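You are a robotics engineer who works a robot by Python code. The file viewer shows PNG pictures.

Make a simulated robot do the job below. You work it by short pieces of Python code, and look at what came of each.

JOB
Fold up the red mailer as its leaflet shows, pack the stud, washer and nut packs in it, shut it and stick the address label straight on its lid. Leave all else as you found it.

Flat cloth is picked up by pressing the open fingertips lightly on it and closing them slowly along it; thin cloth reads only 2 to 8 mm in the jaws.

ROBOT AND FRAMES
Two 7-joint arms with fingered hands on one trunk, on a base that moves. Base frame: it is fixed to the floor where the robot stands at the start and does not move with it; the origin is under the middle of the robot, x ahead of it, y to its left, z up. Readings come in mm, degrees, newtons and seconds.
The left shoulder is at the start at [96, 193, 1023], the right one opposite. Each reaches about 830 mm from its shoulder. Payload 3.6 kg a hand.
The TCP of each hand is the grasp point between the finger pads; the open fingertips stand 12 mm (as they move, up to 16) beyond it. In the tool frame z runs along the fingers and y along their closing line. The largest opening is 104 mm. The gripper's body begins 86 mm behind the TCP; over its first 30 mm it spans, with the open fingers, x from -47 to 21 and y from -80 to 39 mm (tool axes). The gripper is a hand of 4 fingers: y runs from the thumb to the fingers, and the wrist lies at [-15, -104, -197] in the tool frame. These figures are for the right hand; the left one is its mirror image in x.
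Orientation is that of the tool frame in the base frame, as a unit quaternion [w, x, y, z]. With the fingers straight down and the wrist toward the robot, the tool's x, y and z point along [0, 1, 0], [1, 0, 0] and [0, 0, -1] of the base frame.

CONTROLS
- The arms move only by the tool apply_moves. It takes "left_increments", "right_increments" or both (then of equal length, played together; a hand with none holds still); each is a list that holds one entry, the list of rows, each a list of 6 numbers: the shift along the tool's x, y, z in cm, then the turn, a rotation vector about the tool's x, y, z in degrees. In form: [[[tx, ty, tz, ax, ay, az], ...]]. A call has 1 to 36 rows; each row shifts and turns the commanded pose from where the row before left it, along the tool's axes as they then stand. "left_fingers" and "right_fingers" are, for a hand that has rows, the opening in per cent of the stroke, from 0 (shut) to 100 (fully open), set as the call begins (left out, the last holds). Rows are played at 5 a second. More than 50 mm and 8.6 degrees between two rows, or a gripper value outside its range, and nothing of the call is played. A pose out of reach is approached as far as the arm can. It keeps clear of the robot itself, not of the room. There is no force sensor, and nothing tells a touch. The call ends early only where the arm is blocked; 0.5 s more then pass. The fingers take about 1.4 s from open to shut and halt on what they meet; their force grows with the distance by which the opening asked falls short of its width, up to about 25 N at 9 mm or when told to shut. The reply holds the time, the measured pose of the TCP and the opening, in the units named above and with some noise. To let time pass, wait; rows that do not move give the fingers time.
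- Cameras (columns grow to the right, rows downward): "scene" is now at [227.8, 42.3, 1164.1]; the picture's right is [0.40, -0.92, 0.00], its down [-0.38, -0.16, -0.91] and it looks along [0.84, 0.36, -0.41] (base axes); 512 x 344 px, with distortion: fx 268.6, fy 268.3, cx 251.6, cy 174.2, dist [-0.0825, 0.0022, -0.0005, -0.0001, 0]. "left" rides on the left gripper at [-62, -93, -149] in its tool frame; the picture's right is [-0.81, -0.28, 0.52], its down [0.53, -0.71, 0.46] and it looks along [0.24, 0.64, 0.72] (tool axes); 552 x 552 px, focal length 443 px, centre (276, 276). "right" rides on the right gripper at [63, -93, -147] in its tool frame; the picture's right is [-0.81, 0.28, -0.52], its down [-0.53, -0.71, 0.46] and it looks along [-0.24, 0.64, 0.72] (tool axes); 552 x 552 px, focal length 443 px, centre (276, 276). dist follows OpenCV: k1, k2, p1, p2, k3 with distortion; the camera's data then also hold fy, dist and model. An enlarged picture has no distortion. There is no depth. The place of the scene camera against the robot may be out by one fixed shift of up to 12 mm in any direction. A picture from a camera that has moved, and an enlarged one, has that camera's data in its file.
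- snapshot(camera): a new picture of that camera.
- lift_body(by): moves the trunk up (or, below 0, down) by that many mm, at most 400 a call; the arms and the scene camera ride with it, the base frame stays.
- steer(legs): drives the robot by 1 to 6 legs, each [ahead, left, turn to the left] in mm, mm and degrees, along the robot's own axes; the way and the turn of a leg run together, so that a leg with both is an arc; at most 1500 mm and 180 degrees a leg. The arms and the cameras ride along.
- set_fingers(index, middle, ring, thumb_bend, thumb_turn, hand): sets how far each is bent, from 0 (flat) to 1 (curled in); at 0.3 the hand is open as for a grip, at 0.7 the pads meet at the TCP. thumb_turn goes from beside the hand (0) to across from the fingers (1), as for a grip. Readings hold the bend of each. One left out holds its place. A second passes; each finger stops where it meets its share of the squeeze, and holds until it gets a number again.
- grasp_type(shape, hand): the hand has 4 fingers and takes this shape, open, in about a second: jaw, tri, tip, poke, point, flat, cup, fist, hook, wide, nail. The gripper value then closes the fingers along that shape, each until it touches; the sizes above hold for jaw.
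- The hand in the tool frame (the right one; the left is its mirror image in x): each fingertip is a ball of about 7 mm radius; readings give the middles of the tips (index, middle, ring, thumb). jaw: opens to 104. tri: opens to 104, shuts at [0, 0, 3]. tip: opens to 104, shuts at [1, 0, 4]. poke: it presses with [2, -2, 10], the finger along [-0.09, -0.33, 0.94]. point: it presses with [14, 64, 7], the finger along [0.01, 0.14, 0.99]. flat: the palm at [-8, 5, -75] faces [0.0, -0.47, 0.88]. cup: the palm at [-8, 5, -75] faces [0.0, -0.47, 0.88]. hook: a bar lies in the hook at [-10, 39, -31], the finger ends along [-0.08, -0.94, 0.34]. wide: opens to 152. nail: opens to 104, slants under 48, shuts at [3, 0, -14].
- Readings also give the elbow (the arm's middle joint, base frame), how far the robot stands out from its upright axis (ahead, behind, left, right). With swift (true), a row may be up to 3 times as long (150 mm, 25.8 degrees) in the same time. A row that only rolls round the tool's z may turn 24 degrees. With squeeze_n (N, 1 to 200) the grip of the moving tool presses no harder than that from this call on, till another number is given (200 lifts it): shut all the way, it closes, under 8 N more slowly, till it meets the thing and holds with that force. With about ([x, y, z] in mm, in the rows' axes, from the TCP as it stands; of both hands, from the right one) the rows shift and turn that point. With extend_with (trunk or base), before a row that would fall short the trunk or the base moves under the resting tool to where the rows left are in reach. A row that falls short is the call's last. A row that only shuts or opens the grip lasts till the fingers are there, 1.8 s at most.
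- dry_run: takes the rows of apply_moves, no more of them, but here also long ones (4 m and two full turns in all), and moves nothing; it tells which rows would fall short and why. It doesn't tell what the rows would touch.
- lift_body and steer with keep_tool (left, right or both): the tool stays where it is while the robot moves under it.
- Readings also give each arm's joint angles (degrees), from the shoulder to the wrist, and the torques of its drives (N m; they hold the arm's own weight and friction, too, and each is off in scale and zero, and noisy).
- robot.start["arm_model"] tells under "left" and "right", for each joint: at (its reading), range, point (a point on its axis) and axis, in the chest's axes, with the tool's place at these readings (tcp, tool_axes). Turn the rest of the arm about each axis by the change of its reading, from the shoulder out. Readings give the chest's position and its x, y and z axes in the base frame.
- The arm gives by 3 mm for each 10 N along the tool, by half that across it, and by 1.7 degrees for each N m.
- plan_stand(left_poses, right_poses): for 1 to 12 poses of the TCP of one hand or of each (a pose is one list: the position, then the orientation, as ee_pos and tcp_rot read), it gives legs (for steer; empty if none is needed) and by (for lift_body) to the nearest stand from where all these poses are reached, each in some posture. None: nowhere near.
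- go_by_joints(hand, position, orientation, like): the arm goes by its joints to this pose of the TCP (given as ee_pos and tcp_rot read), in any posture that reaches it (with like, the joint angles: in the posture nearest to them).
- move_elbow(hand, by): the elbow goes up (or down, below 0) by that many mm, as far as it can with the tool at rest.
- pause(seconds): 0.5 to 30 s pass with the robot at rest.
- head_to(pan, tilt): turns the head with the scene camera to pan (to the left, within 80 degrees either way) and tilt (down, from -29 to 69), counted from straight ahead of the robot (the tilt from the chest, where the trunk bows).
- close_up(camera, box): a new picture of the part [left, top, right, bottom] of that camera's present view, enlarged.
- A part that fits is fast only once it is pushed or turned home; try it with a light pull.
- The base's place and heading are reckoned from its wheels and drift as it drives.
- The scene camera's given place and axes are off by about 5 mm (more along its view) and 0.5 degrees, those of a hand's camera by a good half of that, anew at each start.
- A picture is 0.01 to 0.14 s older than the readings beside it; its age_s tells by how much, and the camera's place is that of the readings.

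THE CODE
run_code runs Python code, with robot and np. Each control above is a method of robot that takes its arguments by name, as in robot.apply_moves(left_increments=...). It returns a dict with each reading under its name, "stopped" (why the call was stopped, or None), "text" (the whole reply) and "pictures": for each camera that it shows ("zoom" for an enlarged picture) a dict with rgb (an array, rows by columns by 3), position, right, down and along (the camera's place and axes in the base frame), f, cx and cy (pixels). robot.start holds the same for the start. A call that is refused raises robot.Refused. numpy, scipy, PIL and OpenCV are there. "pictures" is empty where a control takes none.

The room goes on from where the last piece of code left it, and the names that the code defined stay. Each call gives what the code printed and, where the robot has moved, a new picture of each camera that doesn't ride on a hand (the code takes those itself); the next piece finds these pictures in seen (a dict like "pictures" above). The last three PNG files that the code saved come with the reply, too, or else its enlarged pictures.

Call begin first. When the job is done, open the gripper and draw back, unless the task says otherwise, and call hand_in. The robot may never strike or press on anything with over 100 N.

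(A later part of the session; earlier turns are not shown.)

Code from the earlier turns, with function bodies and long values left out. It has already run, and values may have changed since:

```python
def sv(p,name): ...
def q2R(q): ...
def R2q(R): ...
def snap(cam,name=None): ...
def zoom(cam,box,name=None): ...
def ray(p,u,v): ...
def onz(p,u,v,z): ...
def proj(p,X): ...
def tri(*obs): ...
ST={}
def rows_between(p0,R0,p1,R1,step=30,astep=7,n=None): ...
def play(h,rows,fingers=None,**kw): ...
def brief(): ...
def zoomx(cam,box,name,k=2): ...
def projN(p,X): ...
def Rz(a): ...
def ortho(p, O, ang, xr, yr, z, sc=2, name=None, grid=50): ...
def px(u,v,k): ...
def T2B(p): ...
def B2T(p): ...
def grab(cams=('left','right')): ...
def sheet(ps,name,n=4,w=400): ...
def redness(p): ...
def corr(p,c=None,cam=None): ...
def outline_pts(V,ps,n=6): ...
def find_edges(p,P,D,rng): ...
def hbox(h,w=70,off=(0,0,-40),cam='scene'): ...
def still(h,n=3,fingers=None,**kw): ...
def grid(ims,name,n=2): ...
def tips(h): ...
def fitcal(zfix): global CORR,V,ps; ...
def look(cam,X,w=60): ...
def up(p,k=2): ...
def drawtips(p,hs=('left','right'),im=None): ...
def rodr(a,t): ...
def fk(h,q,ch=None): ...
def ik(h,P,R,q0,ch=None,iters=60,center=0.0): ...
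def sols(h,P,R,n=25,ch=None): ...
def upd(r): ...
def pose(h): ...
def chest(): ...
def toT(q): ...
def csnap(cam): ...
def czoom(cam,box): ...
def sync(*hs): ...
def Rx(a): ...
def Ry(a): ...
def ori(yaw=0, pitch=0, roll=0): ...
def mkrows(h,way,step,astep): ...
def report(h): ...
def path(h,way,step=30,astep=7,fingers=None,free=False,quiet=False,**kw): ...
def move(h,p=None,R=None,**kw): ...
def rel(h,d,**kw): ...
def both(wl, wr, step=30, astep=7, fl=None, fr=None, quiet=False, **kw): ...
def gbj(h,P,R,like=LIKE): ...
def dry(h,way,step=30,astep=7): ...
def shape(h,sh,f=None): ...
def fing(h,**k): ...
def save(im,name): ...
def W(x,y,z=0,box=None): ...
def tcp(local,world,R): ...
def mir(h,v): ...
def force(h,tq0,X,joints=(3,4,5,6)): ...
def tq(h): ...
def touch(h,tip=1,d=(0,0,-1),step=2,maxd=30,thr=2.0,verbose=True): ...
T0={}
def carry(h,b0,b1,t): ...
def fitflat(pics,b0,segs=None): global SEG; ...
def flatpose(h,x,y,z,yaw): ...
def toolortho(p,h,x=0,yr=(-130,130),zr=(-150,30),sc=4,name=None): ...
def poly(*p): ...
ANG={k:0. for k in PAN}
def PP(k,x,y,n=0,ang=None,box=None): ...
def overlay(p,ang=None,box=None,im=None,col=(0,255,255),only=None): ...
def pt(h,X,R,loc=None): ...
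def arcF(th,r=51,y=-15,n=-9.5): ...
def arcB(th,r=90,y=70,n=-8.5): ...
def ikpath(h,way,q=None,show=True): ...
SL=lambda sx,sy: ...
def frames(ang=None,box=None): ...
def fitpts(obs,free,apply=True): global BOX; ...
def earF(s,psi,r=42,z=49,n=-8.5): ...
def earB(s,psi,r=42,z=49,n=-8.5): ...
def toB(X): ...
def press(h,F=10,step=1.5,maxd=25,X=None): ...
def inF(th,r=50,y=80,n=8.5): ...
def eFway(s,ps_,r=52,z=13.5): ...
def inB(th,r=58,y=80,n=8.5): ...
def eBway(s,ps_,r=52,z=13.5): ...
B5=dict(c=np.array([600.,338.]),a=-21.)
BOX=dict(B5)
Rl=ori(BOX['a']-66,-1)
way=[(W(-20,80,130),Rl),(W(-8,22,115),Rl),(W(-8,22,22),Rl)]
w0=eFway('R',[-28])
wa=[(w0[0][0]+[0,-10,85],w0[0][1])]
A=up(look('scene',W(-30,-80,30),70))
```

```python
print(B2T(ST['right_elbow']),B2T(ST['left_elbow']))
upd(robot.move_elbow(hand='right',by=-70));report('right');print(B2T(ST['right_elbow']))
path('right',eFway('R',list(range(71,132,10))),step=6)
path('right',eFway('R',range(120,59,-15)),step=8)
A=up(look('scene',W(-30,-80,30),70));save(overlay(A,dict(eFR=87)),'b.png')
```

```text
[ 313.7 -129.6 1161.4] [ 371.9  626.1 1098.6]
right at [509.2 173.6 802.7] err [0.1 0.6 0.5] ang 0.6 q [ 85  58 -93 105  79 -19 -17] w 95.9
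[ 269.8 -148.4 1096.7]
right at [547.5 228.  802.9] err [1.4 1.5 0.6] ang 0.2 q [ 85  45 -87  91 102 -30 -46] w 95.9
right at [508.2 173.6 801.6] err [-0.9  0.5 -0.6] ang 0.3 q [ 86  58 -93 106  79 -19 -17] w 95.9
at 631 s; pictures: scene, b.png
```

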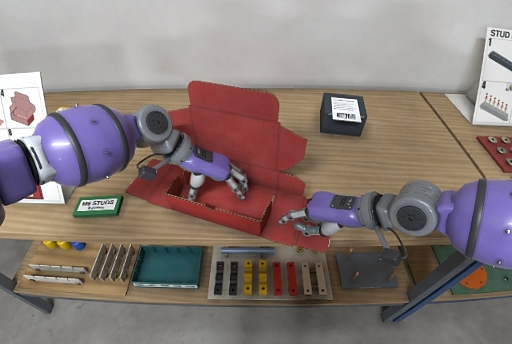

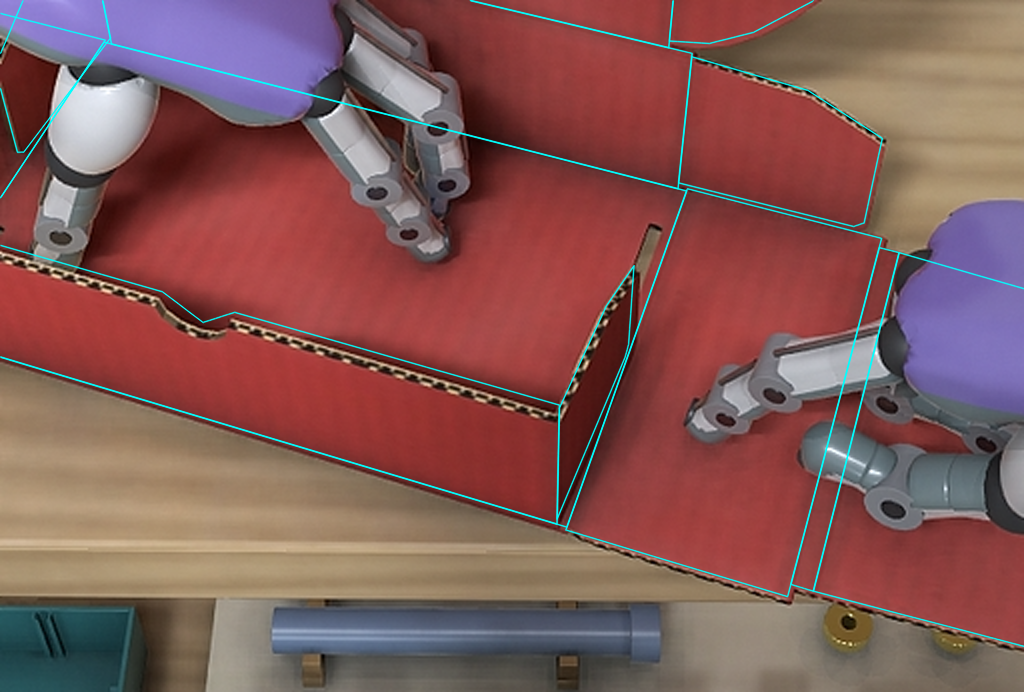

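```python
ANG.update(eFR=86,front=86.5,back=89.5)
w0=eBway('R',[-22]);R0_=w0[0][1]
wa=[pt('right',W(-20,-200,40),ori(BOX['a']+82,12)),pt('right',W(95,-205,40),R0_),pt('right',W(95,-195,18),R0_)]
dry('right',wa+w0+eBway('R',range(-10,131,20)))
path('right',wa+w0,step=15,free=True)
path('right',eBway('R',range(-12,61,12)),step=6)
A0=up(look('scene',W(30,-80,30),70));save(overlay(A0,dict(eBR=60)),'a.png')
```

```text
every row is in reach
right fingertips at the last pose, as now bent (base frame): [[506.0, 415.0, 814.0], [502.0, 332.0, 855.0], [516.0, 323.0, 861.0], [490.0, 381.0, 834.0]]
right at [642.2 120.8 800.6] err [-0.3  1.6 -0.3] ang 0.1 q [ 88  30 -76  38 128 -66 -94] w 95.9
right at [570.7 151.5 801.1] err [ 1.6 -1.8 -0.4] ang 0.3 q [ 84  50 -83  83 117 -35 -64] w 0.1
at 640 s; pictures: scene, a.png
```

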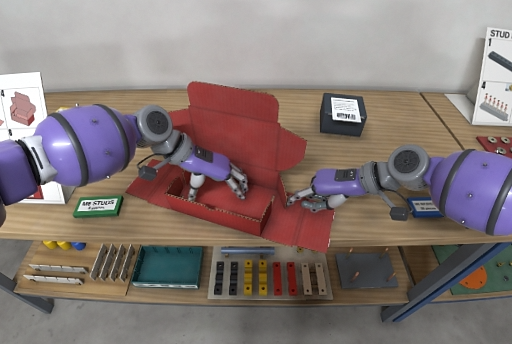

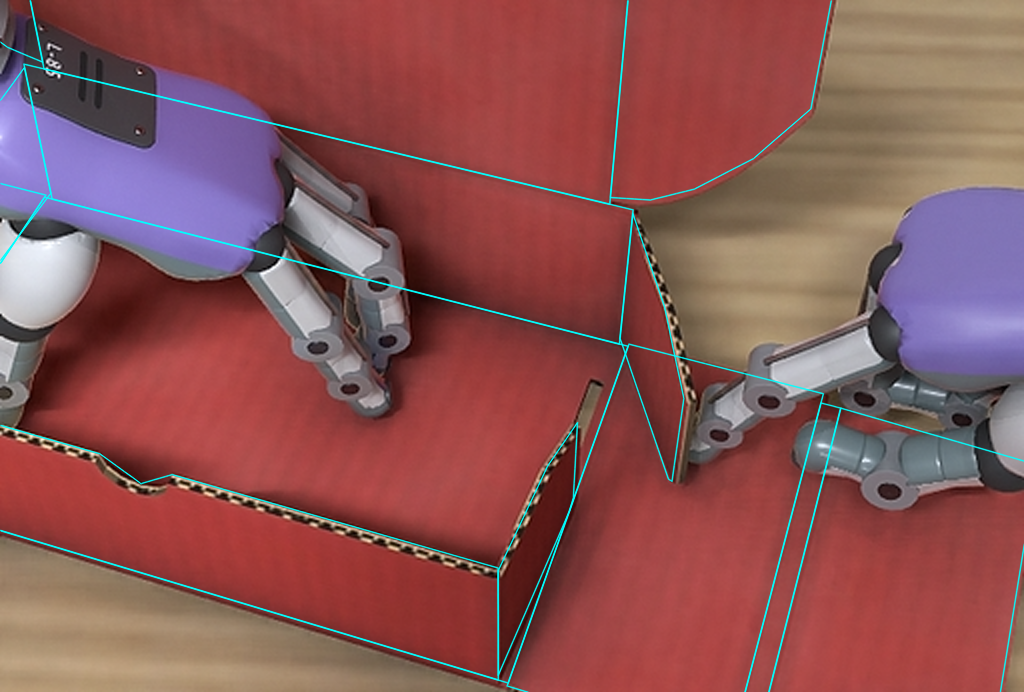

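```python
path('right',eBway('R',list(range(71,132,10))+[134]),step=6)
A0=up(look('scene',W(10,-80,30),70))
path('right',eBway('R',range(120,69,-12)),step=8)
path('right',[pt('right',W(0,-175,30),ori(BOX['a']+80,12)),pt('right',W(-20,-290,60),ori(BOX['a']+70,8))],step=15,free=True)
A=up(look('scene',W(10,-100,30),80));save(overlay(A0,dict(eBR=134)),'a.png');save(overlay(A,dict(eBR=87)),'b.png')
```

```text
right at [574.5 217.5 802.6] err [0.2 0.1 1. ] ang 0.5 q [  96   44 -104   92   85  -15  -14] w 96.0
right at [565.1 163.9 800.2] err [ 1.  -0.4 -1.4] ang 0.2 q [ 86  50 -87  86 115 -31 -59] w 96.0
right at [456.3  31.5 853.2] err [0.4 0.6 1.1] ang 0.4 q [ 90  84 -94 116 102 -23 -37] w 96.0
at 649 s; pictures: scene, a.png, b.png
```

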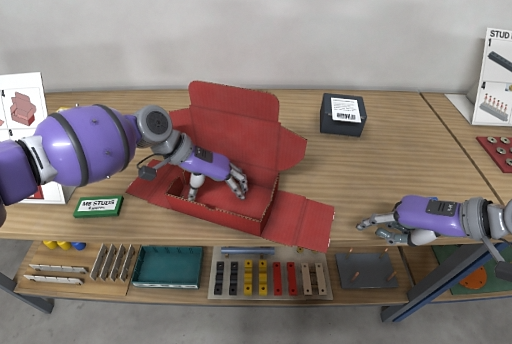

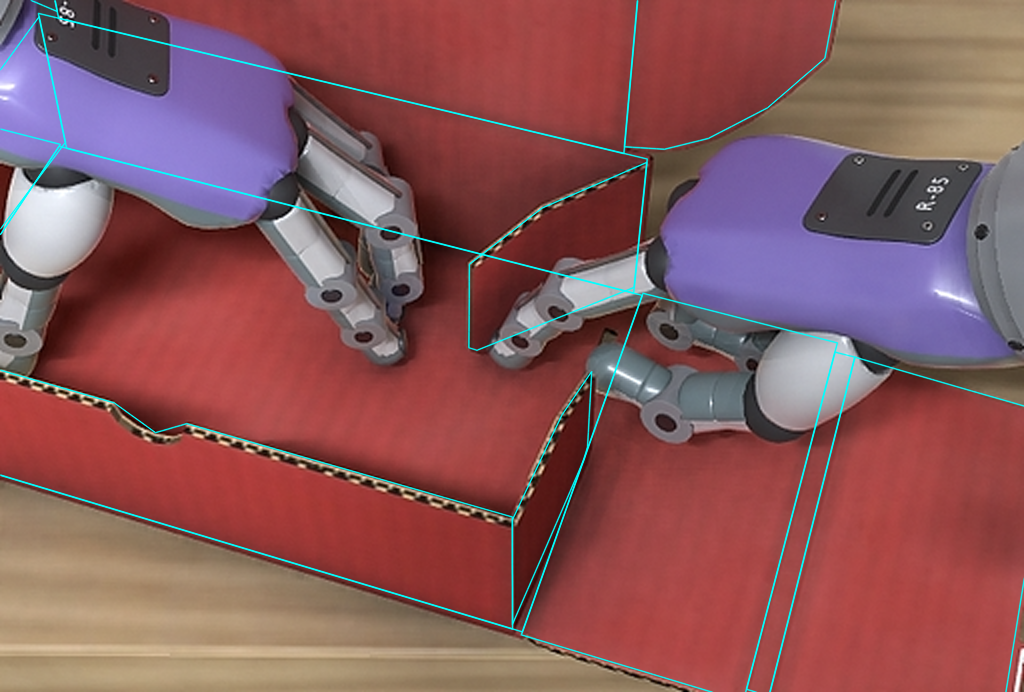

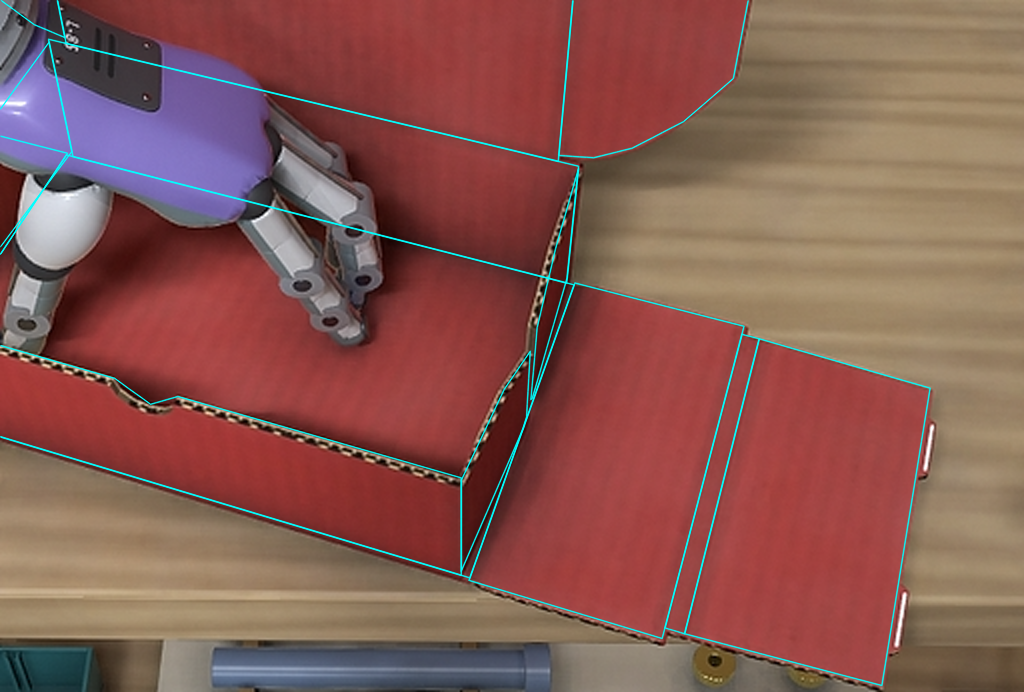

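```python
ANG.update(eBR=89)
rel('left',[0,0,16],step=8,quiet=True)
move('left',W(-14,42,20),ori(BOX['a']-66,-1),fingers=62,step=8,free=True)
T0['left']=press('left',12);print([toB(t) for t in tips('left')])
fing('right',index=0.14);TPR=np.array(ST['right_fingertips'][0]);print(TPR)
def s1(h,lst,loc):
    sg=1 if h=='left' else -1
    return [pt(h,W(x,sg*y,z),ori(BOX['a']-sg*yw,pi),loc) for x,y,z,yw,pi in lst]
wa=s1('right',[(-70,295,45,58,25),(-66,292,-14,55,32),(-50,226,-14,55,32)],TPR)
wb=s1('right',[(-50,222,15,55,32),(-45,205,50,58,28),(-25,170,52,65,18),(-15,140,52,72,12),(-12,119,50,75,10)],TPR)
dry('right',wa+wb);ikpath('right',wa+wb)
print(W(-50,-226))
```

```text
left at [600.  400.3 820.3] err [-0.4  0.5  0.3] ang 0.2 q [ 97  35 -91  68 113 -54 -66] w 65.1
press left 12.0 [-0.7 -0.  12.1] [810.1 810.5 815.1 812.2]
[array([-3.2,  3.7, 10.1]), array([11.9, 11.4, 10.5]), array([27.5, 16.7, 15.1]), array([-29.4,  78.2,  12.2])]
[ 8.6 81.3 -8.8]
every row is in reach
right fingertips at the last pose, as now bent (base frame): [[470.0, 376.0, 849.0], [455.0, 281.0, 881.0], [469.0, 271.0, 886.0], [444.0, 330.0, 858.0]]
[ 13.  86. -45. 121.  82.  18. -28.] 0.0 0.0 [ 117.6 -210.8 1150.3]
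[ 13.  70. -47. 105.  59.  25. -14.] 0.0 0.0 [  97.4 -186.  1066. ]
[ 12.  56. -36. 107.  58.   8. -21.] 0.0 0.0 [  84.8 -149.7 1006.6]
[  5.  54. -25. 113.  53.   1. -17.] 0.0 0.0 [  64.5 -145.5 1004.6]
[  7.  55. -20. 121.  48. -14.  -9.] 0.0 0.0 [  73.5 -150.3 1009.1]
[ 30.  57. -33. 119.  55. -31.  -8.] 0.0 0.0 [ 145.  -154.8 1016. ]
[ 45.  53. -40. 113.  64. -43. -15.] 0.0 0.0 [ 195.9 -139.  1012.4]
[ 51.  49. -44. 110.  65. -47. -17.] 0.0 0.0 [ 220.5 -124.5 1007.7]
[478.  158.7 800. ]
at 656 s; pictures: scene
```

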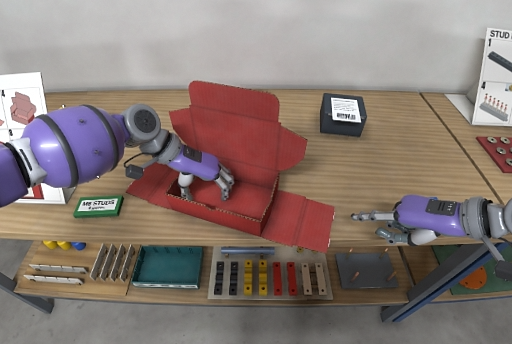

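```python
path('right',wa[:2],step=12,astep=4,free=True)
path('right',wa[2:],step=8,astep=4,free=True)
print(tips('right'))
A=up(look('scene',W(-20,-200,0),80));save(drawtips(A,im=overlay(A)),'a.png')
```

```text
right at [395.5  55.9 735.3] err [ 1.5 -1.3 -0.2] ang 0.3 q [ -9  33   6 105 113 -30 -92] w 39.0
right at [430.8 113.2 733.3] err [-0.1 -1.  -2.2] ang 0.3 q [  0  36  -9 107 101 -17 -79] w 39.0
[[477.7 157.7 784. ]
 [406.5  84.2 777.4]
 [410.4  69.2 782.1]
 [429.3 135.2 772.3]]
at 663 s; pictures: scene, a.png
```

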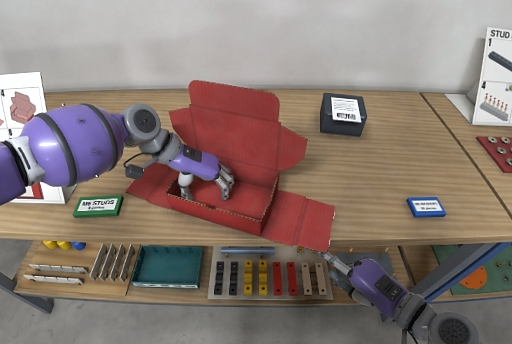

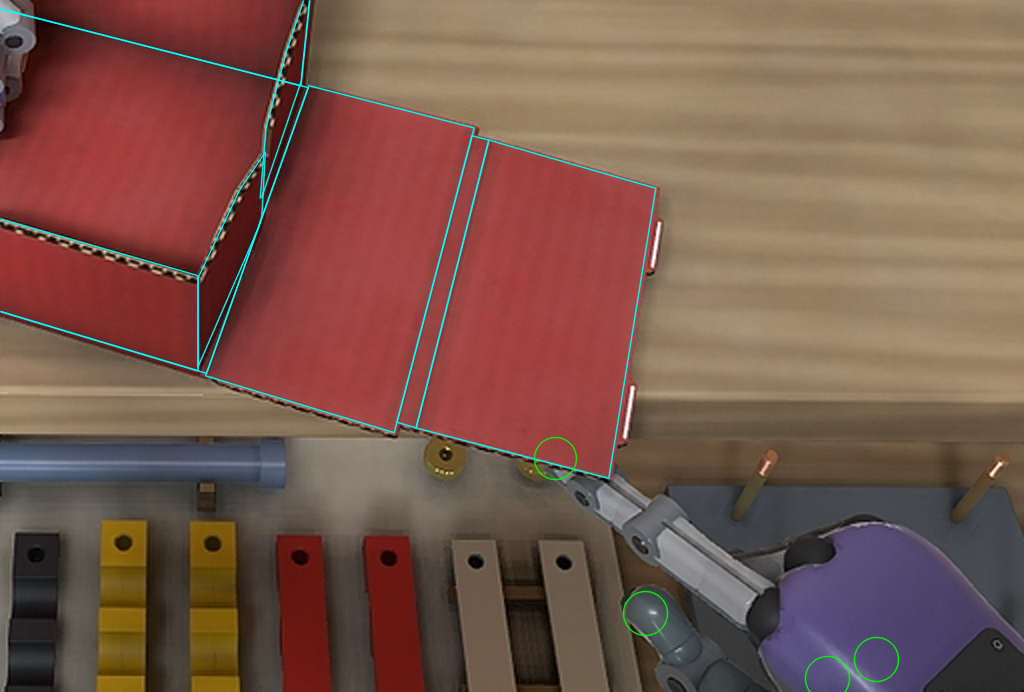

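```python
wb=s1('right',[(-48,222,15,55,32),(-42,205,48,58,28),(-25,170,52,65,18),(-18,152,52,70,14)],TPR)
dry('right',wb)
path('right',wb[:2],step=6,astep=3);A0=up(look('scene',W(-10,-170,30),80))
path('right',wb[2:],step=6,astep=3)
A=up(look('scene',W(-10,-150,50),80));save(overlay(A0,dict(sR=25)),'a.png');save(overlay(A,dict(sR=57)),'b.png');print(ST['right_fingertips'][0])
```

```text
every row is in reach
right fingertips at the last pose, as now bent (base frame): [[461.0, 344.0, 851.0], [437.0, 249.0, 877.0], [449.0, 238.0, 882.0], [431.0, 300.0, 857.0]]
right at [445.6 126.2 800.9] err [ 0.5 -0.7 -1.2] ang 0.1 q [  4  42  -8 120  65 -25 -34] w 40.6
right at [488.4 153.6 826.6] err [-2.3  0.5  2.8] ang 1.3 q [ 29  42 -18 115  63 -52 -26] w 43.6
[10.6, 87.5, -14.0]
at 669 s; pictures: scene, a.png, b.png
```

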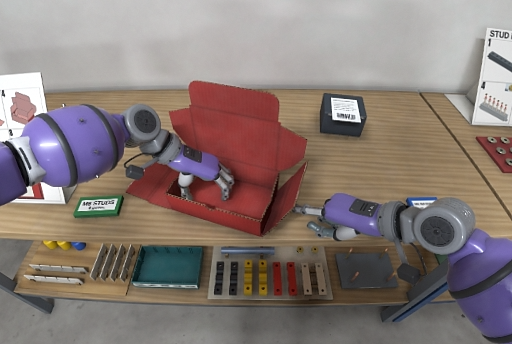

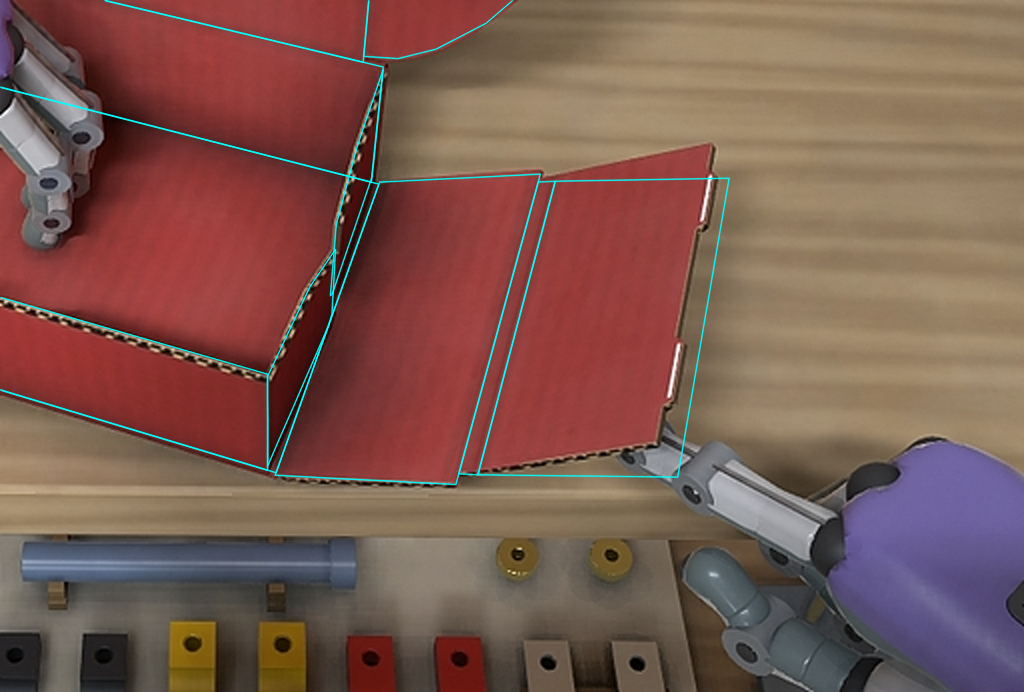

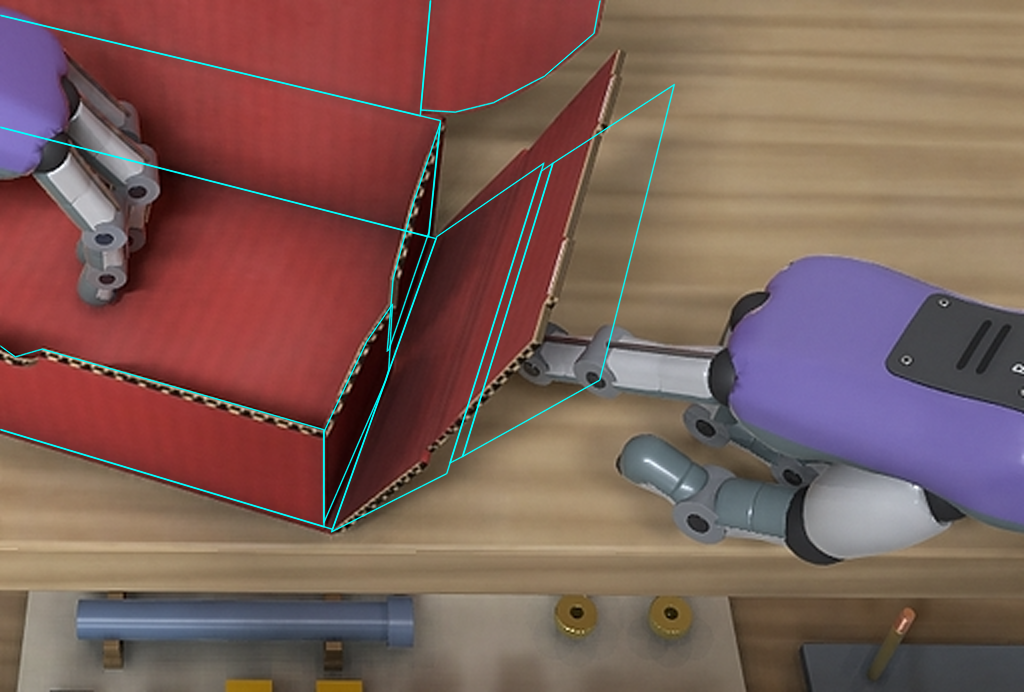

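```python
t=toB(tips('right')[0]);print(t,ST['right_fingertips'][0])
def sideP(s,th,r=56,x=-14,n=-8.5):
    sg=1 if s=='L' else -1
    return PP('s'+s,x,sg*(108+r),n,ang={'s'+s:th})
way=[pt('right',sideP('R',th,r,-16),ori(BOX['a']+72,13),TPR) for th,r in((64,63),(72,60),(80,58),(88,57))]
path('right',way,step=4,astep=3);print(toB(tips('right')[0]),ST['right_fingertips'][0])
A=up(look('scene',W(-10,-120,60),80));save(overlay(A,dict(sR=88)),'b.png');save(overlay(up(csnap('left'),1.5),dict(sR=88)),'c.png')
```

```text
[ -21.3 -147.8   63.2] [10.6, 87.5, -14.0]
right at [505.7 179.4 834.9] err [ 0.1 -2.9  3.8] ang 1.3 q [ 36  38 -23 113  60 -56 -24] w 43.6
[ -16.1 -116.6   70.1] [10.6, 87.5, -14.0]
at 672 s; pictures: scene, b.png, c.png
```

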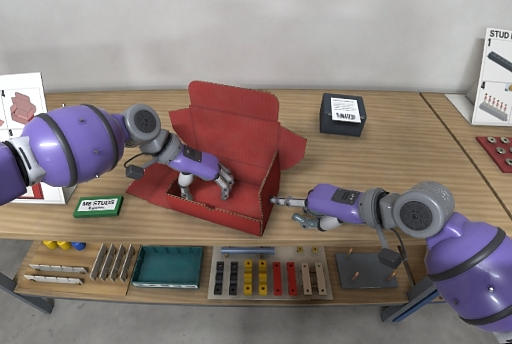

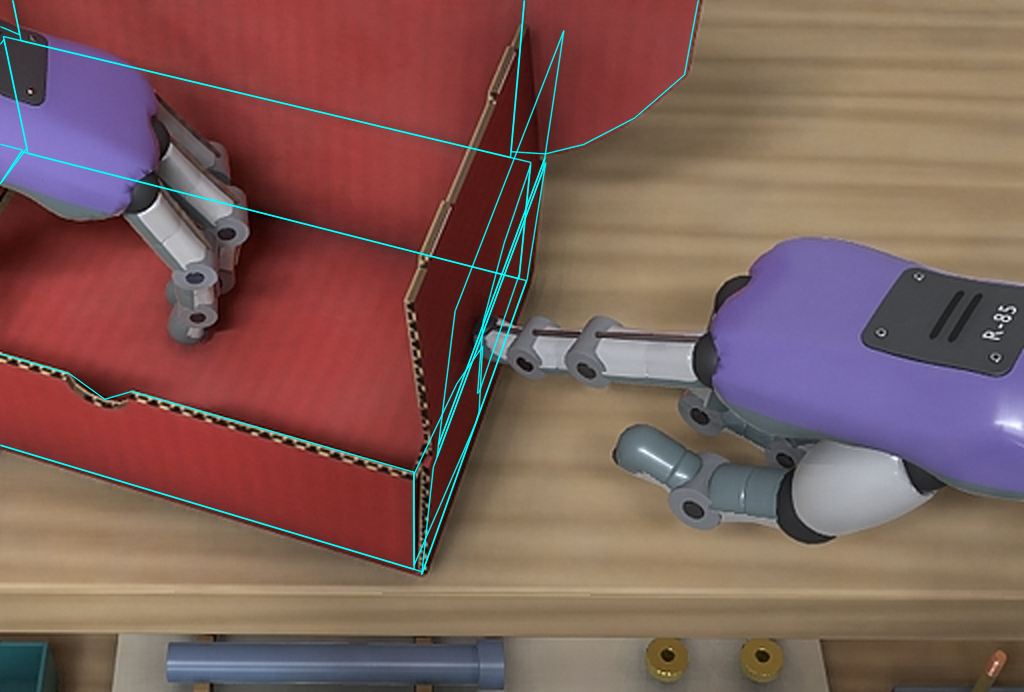

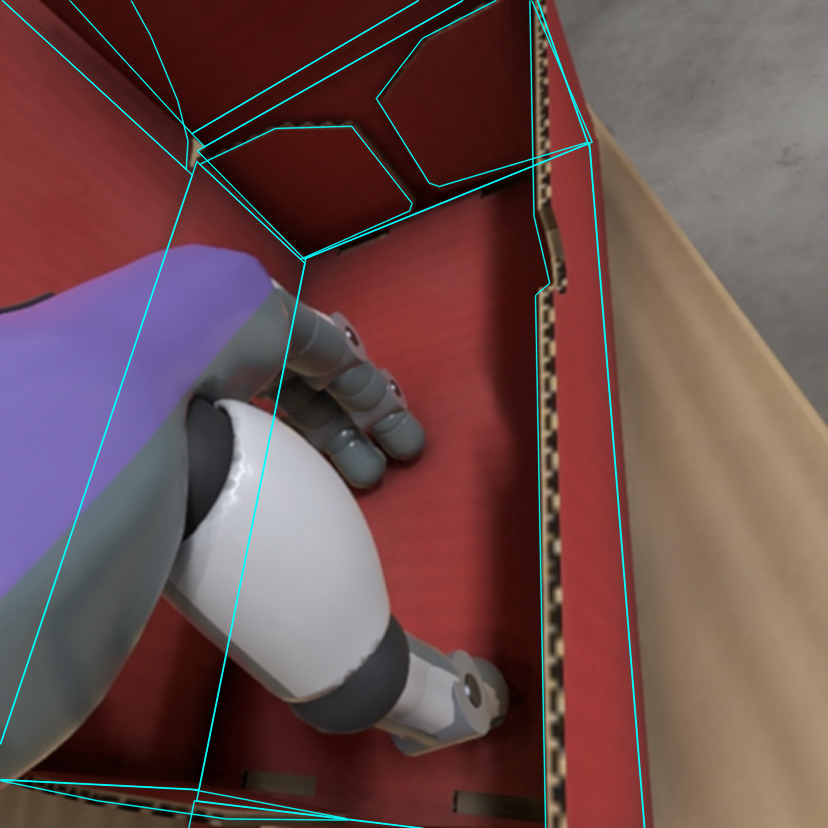

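```python
way=[pt('right',sideP('R',th,r,-16),ori(BOX['a']+72,13),TPR) for th,r in((80,64),(70,65),(58,65),(45,65),(32,66))]
path('right',way,step=6,astep=3);print(toB(tips('right')[0]),ST['right_fingertips'][0])
A=up(look('scene',W(-10,-140,60),80));save(overlay(A,dict(sR=50)),'b.png')
```

```text
right at [489.5 134.8 809.6] err [ 0.4 -0.3  7.4] ang 2.8 q [ 28  44 -18 111  70 -49 -36] w 46.6
[ -17.2 -161.2   53.2] [12.0, 92.5, -19.1]
at 675 s; pictures: scene, b.png
```

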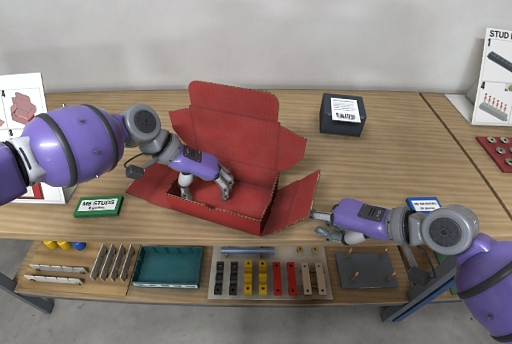

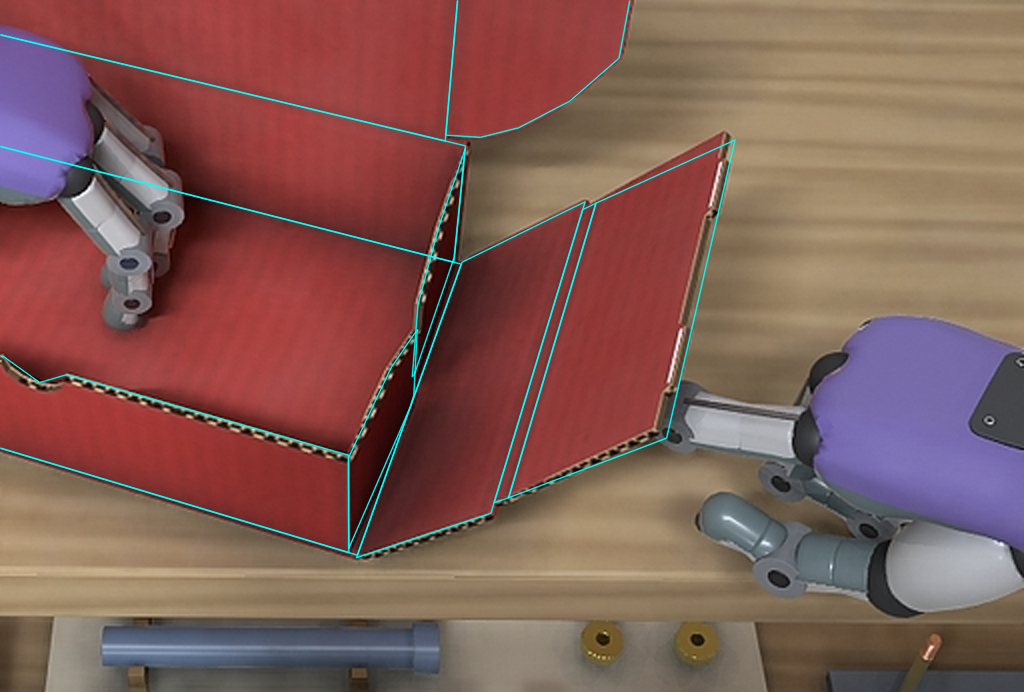

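```python
rel('right',[0,0,22],step=5);print(toB(tips('right')[0]),ST['right_fingertips'][0])
rel('right',Rz(BOX['a'])@[0,-8,3],step=3);print(toB(tips('right')[0]),ST['right_fingertips'][0])
rel('right',Rz(BOX['a'])@[0,-20,0],step=4);print(toB(tips('right')[0]),ST['right_fingertips'][0])
A=up(look('scene',W(-10,-140,60),80));save(overlay(A,dict(sR=50)),'b.png');save(up(csnap('right'),1.5),'c.png')
```

```text
right at [488.9 136.3 824.3] err [-0.2  1.2  0.1] ang 0.3 q [ 30  45 -18 114  66 -53 -29] w 41.7
[ -15.9 -164.2   54.1] [9.0, 85.1, -11.3]
right at [487.2 128.7 826.7] err [ 0.7  1.2 -0.5] ang 0.1 q [ 30  46 -17 114  68 -53 -30] w 41.7
[ -15.1 -172.    56.7] [9.0, 85.1, -11.3]
right at [479.  107.5 827. ] err [-0.9 -1.2 -0.2] ang 0.4 q [ 27  49 -15 114  72 -52 -32] w 41.7
[ -15.7 -194.6   56.7] [9.0, 85.1, -11.3]
at 679 s; pictures: scene, b.png, c.png
```

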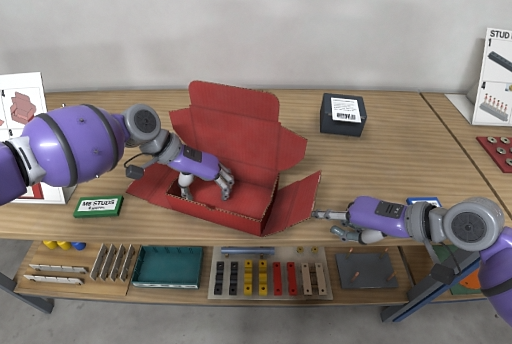

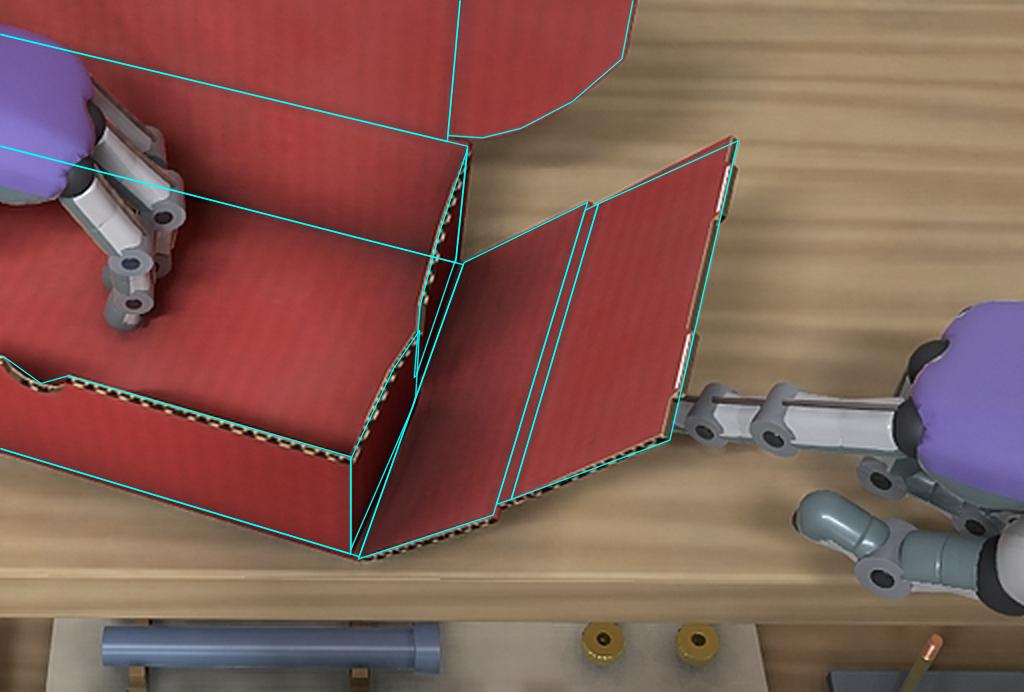

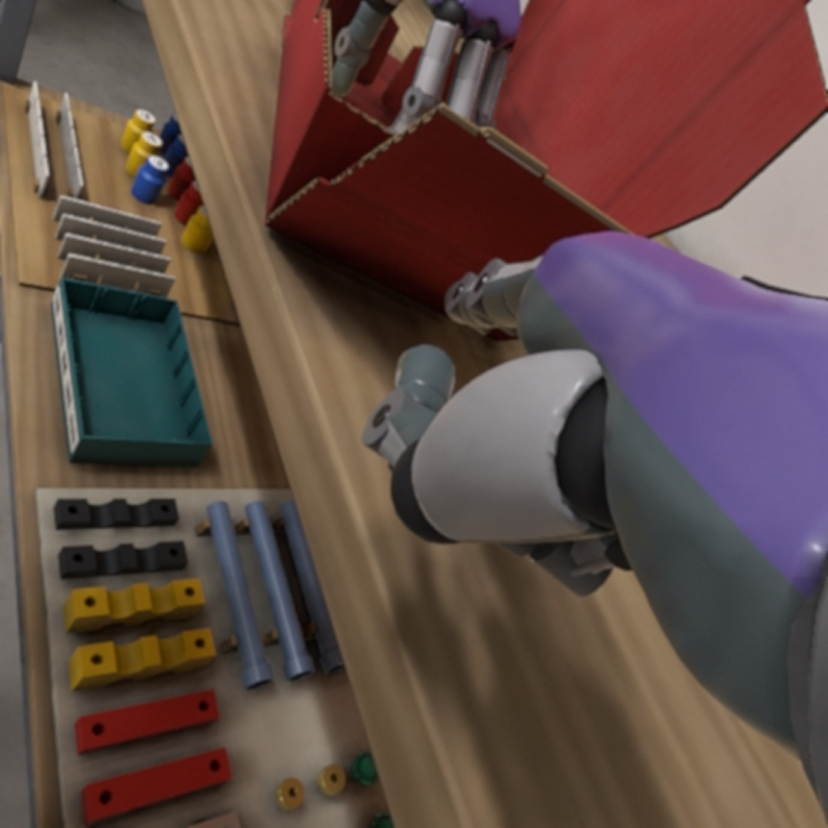

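```python
ANG.update(sR=50)
move('right',W(-15,-300,95),ori(BOX['a']+75,15),step=15,free=True)
shape('right','jaw',45);still('right',2,45);print(ST['right_fingertips'])
def rollP(s,th,psi,r=45,n=-8.5,x=0):
    sg=1 if s=='L' else -1
    return PP('i'+s,x,sg*(180+r),n,ang={'s'+s:th,'p'+s:psi/2,'i'+s:psi/2})
def jawpose(s,th,psi,pct,pitch=0,r=45,n=-8.5,yaw=90):
    sg=1 if s=='L' else -1;h='left' if s=='L' else 'right'
    R=ori(BOX['a']-sg*yaw,pitch)
    return tcp(mir(h,[-11,(14+1.05*pct)/2,4]),rollP(s,th,psi,r,n),R),R
wa=[jawpose('R',50,0,45,25,n=-35,yaw=82)]
wb=[jawpose('R',th,ps_,45,pi,yaw=yw) for th,ps_,pi,yw in((50,0,25,82),(58,6,22,84),(66,12,18,86),(74,19,14,88),(82,25,10,90),(90,32,6,90),(90,45,3,90),(90,60,0,90),(90,75,0,90),(90,90,0,90))]
dry('right',wa+wb);ikpath('right',wa+wb)
path('right',wa,step=12,free=True)
A=up(look('scene',W(-10,-170,80),90));save(drawtips(A,im=overlay(A)),'b.png')
```

```text
right at [487.   77.6 894.7] err [ 0.4  0.4 -0.3] ang 0.5 q [ 29  55  -7 116  85 -58 -36] w 41.7
[[6.2, 29.6, 3.9], [-10.2, 30.4, 4.5], [-26.5, 30.4, 0.0], [0.2, -32.0, 2.5]]
every row is in reach
right fingertips at the last pose, as now bent (base frame): [[470.0, 437.0, 880.0], [487.0, 436.0, 880.0], [503.0, 435.0, 884.0], [471.0, 375.0, 881.0]]
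[ 33.  45. -14. 105.  92. -54. -54.] 0.0 0.0 [ 162.8 -113.5  972.2]
[ 37.  44. -17. 108.  89. -54. -48.] 0.0 0.0 [ 176.6 -110.   972.9]
[ 44.  45. -23. 108.  86. -56. -42.] 0.0 0.0 [ 202.5 -113.1  986.1]
[ 54.  46. -31. 108.  84. -58. -36.] 0.0 0.0 [ 233.4 -112.6 1003.1]
[ 63.  45. -40. 106.  82. -60. -31.] 0.0 0.0 [ 265.  -105.5 1019.8]
[ 71.  42. -48. 103.  81. -62. -28.] 0.0 0.0 [ 294.3  -92.4 1034.8]
[ 78.  38. -54. 101.  79. -64. -23.] 0.0 0.0 [ 318.9  -75.3 1046.6]
[ 81.  36. -58.  99.  77. -65. -21.] 0.0 0.0 [ 332.3  -64.6 1054.6]
[ 84.  34. -61.  96.  76. -66. -19.] 0.0 0.0 [ 343.9  -51.7 1059.2]
[ 83.  32. -62.  95.  75. -65. -19.] 0.0 0.0 [ 345.5  -45.3 1055.1]
[ 82.  31. -62.  93.  74. -64. -20.] 0.0 0.0 [ 344.8  -40.2 1048.9]
right at [506.  136.5 859.4] err [-1.2  0.3  0.3] ang 0.3 q [ 33  44 -13 106  91 -55 -54] w 45.8
at 685 s; pictures: scene, b.png
```

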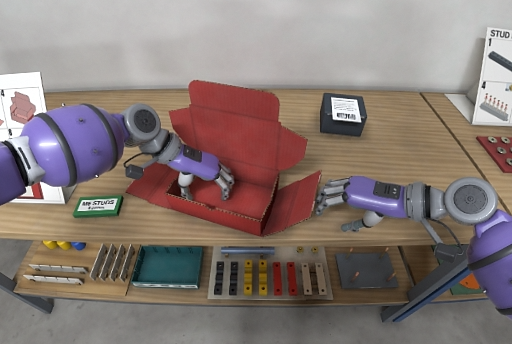

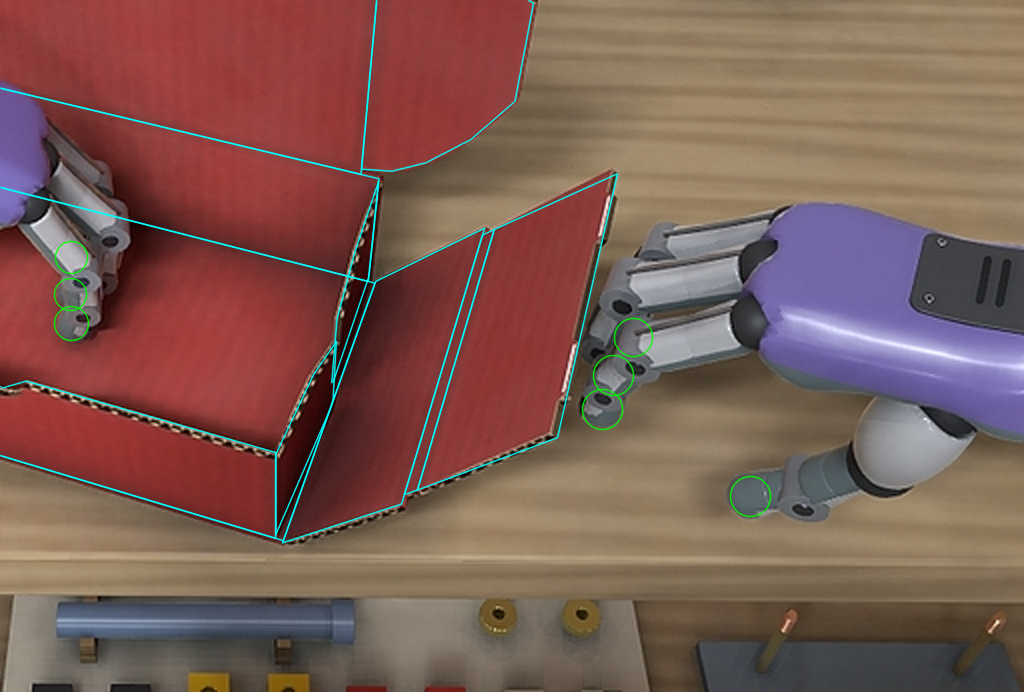

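```python
wa=[jawpose('R',50,0,45,42,n=-30,yaw=82)]
wb=[jawpose('R',th,ps_,45,pi,yaw=yw) for th,ps_,pi,yw in((50,0,42,82),(58,6,35,84),(66,12,28,86),(74,19,20,88),(82,25,13,90),(90,32,7,90),(90,45,3,90))]
dry('right',wa+wb)
path('right',wa,step=12,free=True)
path('right',wb[:3],step=6,astep=4);A0=up(look('scene',W(-10,-130,80),90));print(ST['right_fingertips'])
path('right',wb[3:],step=6,astep=4);print(ST['right_fingertips'])
A=up(look('scene',W(-10,-100,80),80));save(overlay(A0,dict(sR=66,pR=6,iR=6)),'a.png');save(overlay(A,dict(sR=90,pR=22,iR=23)),'b.png');save(overlay(up(csnap('right'),1.5),dict(sR=90,pR=22,iR=23)),'c.png')
```

```text
every row is in reach
right fingertips at the last pose, as now bent (base frame): [[469.0, 415.0, 910.0], [486.0, 414.0, 910.0], [502.0, 413.0, 915.0], [469.0, 353.0, 908.0]]
right at [509.1 143.4 853.4] err [-1.2  0.1 -0.7] ang 0.3 q [ 26  34  -5  97 108 -56 -78] w 45.8
right at [529.5 185.9 899.2] err [ 2.2 -1.7  0.5] ang 0.2 q [ 43  39 -19 106  90 -58 -49] w 46.1
[[6.2, 29.6, 3.9], [-10.2, 30.4, 4.5], [-26.5, 30.4, 0.0], [0.2, -32.0, 2.5]]
right at [553.9 255.5 914.4] err [1.  0.6 1.4] ang 0.5 q [ 70  28 -40  99  67 -78 -25] w 46.4
[[6.2, 29.6, 3.9], [-10.2, 30.4, 4.5], [-26.5, 30.4, 0.0], [0.2, -32.0, 2.5]]
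at 693 s; pictures: scene, a.png, b.png, c.png
```

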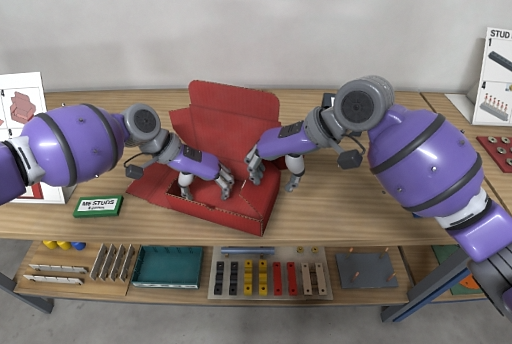

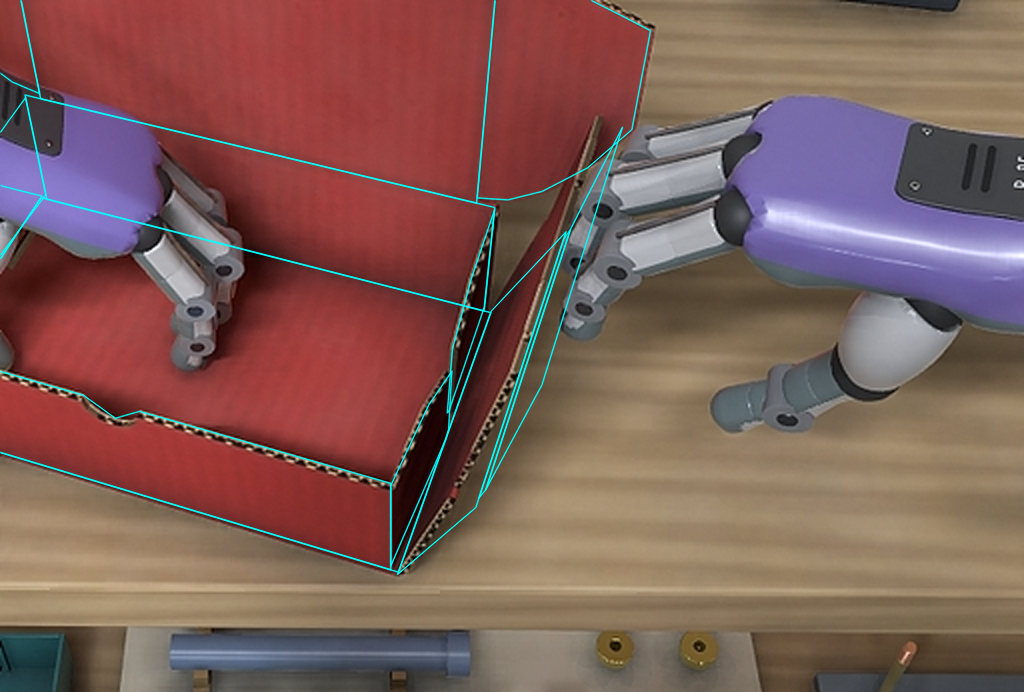

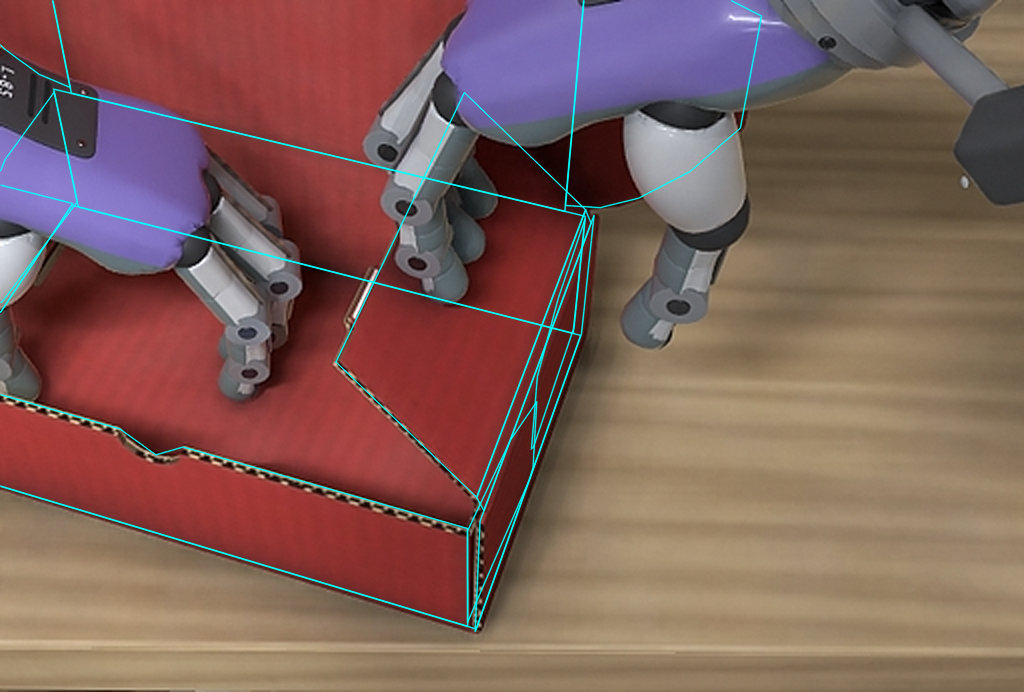

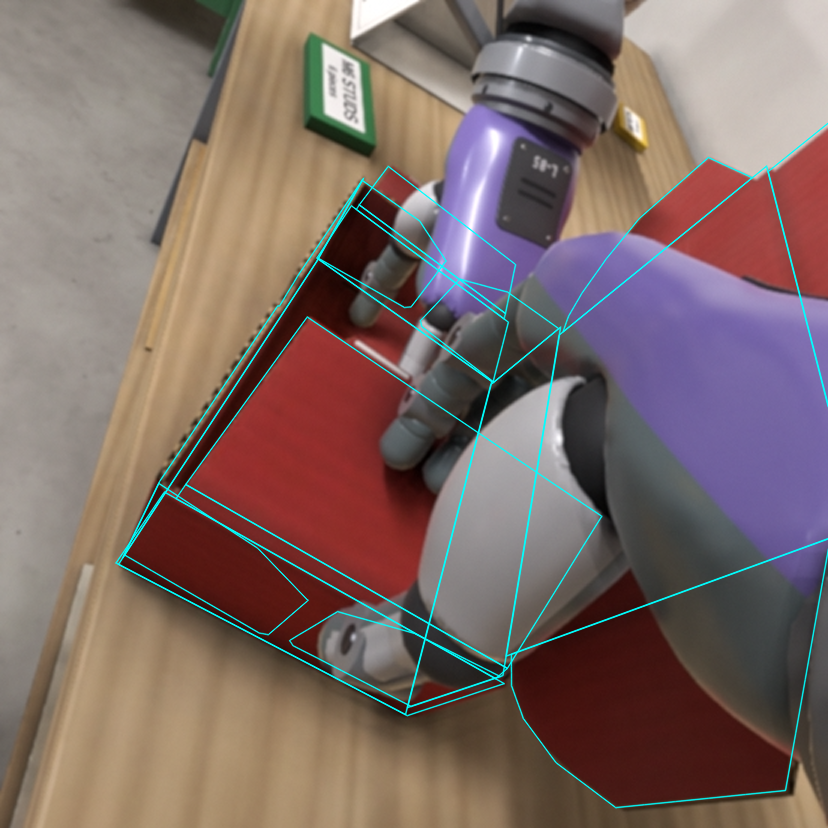

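```python
ANG.update(sR=90)
path('right',[jawpose('R',90,p,45,0) for p in(58,70,82,94)],step=5,astep=4);print(ST['right_fingertips'],toB(tips('right')[3]))
A0=up(look('scene',W(-10,-80,60),60))
path('right',[jawpose('R',90,p,45,0) for p in(104,114,122)],step=4,astep=4);print(ST['right_fingertips'],toB(tips('right')[3]))
A=up(look('scene',W(-10,-80,60),60));save(overlay(A0,dict(pR=47,iR=47)),'a.png');save(overlay(A,dict(pR=61,iR=61)),'b.png');save(overlay(up(csnap('left'),1.5),dict(pR=61,iR=61)),'c.png')
```

```text
right at [561.5 276.7 881.7] err [1.3 1.  1.2] ang 0.1 q [ 70  24 -44  93  63 -76 -26] w 46.8
[[5.8, 32.4, 3.7], [-11.5, 30.3, 3.7], [-26.5, 30.4, 0.0], [0.2, -32.0, 2.5]] [ -10.3 -119.    79.2]
right at [560.4 274.5 858.9] err [0.8 0.6 1.6] ang 0.2 q [ 68  24 -44  92  62 -74 -28] w 46.6
[[5.6, 30.5, 4.1], [-10.9, 30.4, 5.4], [-26.5, 30.4, 0.0], [0.2, -32.0, 2.5]] [ -10.7 -121.4   56.3]
at 697 s; pictures: scene, a.png, b.png, c.png
```

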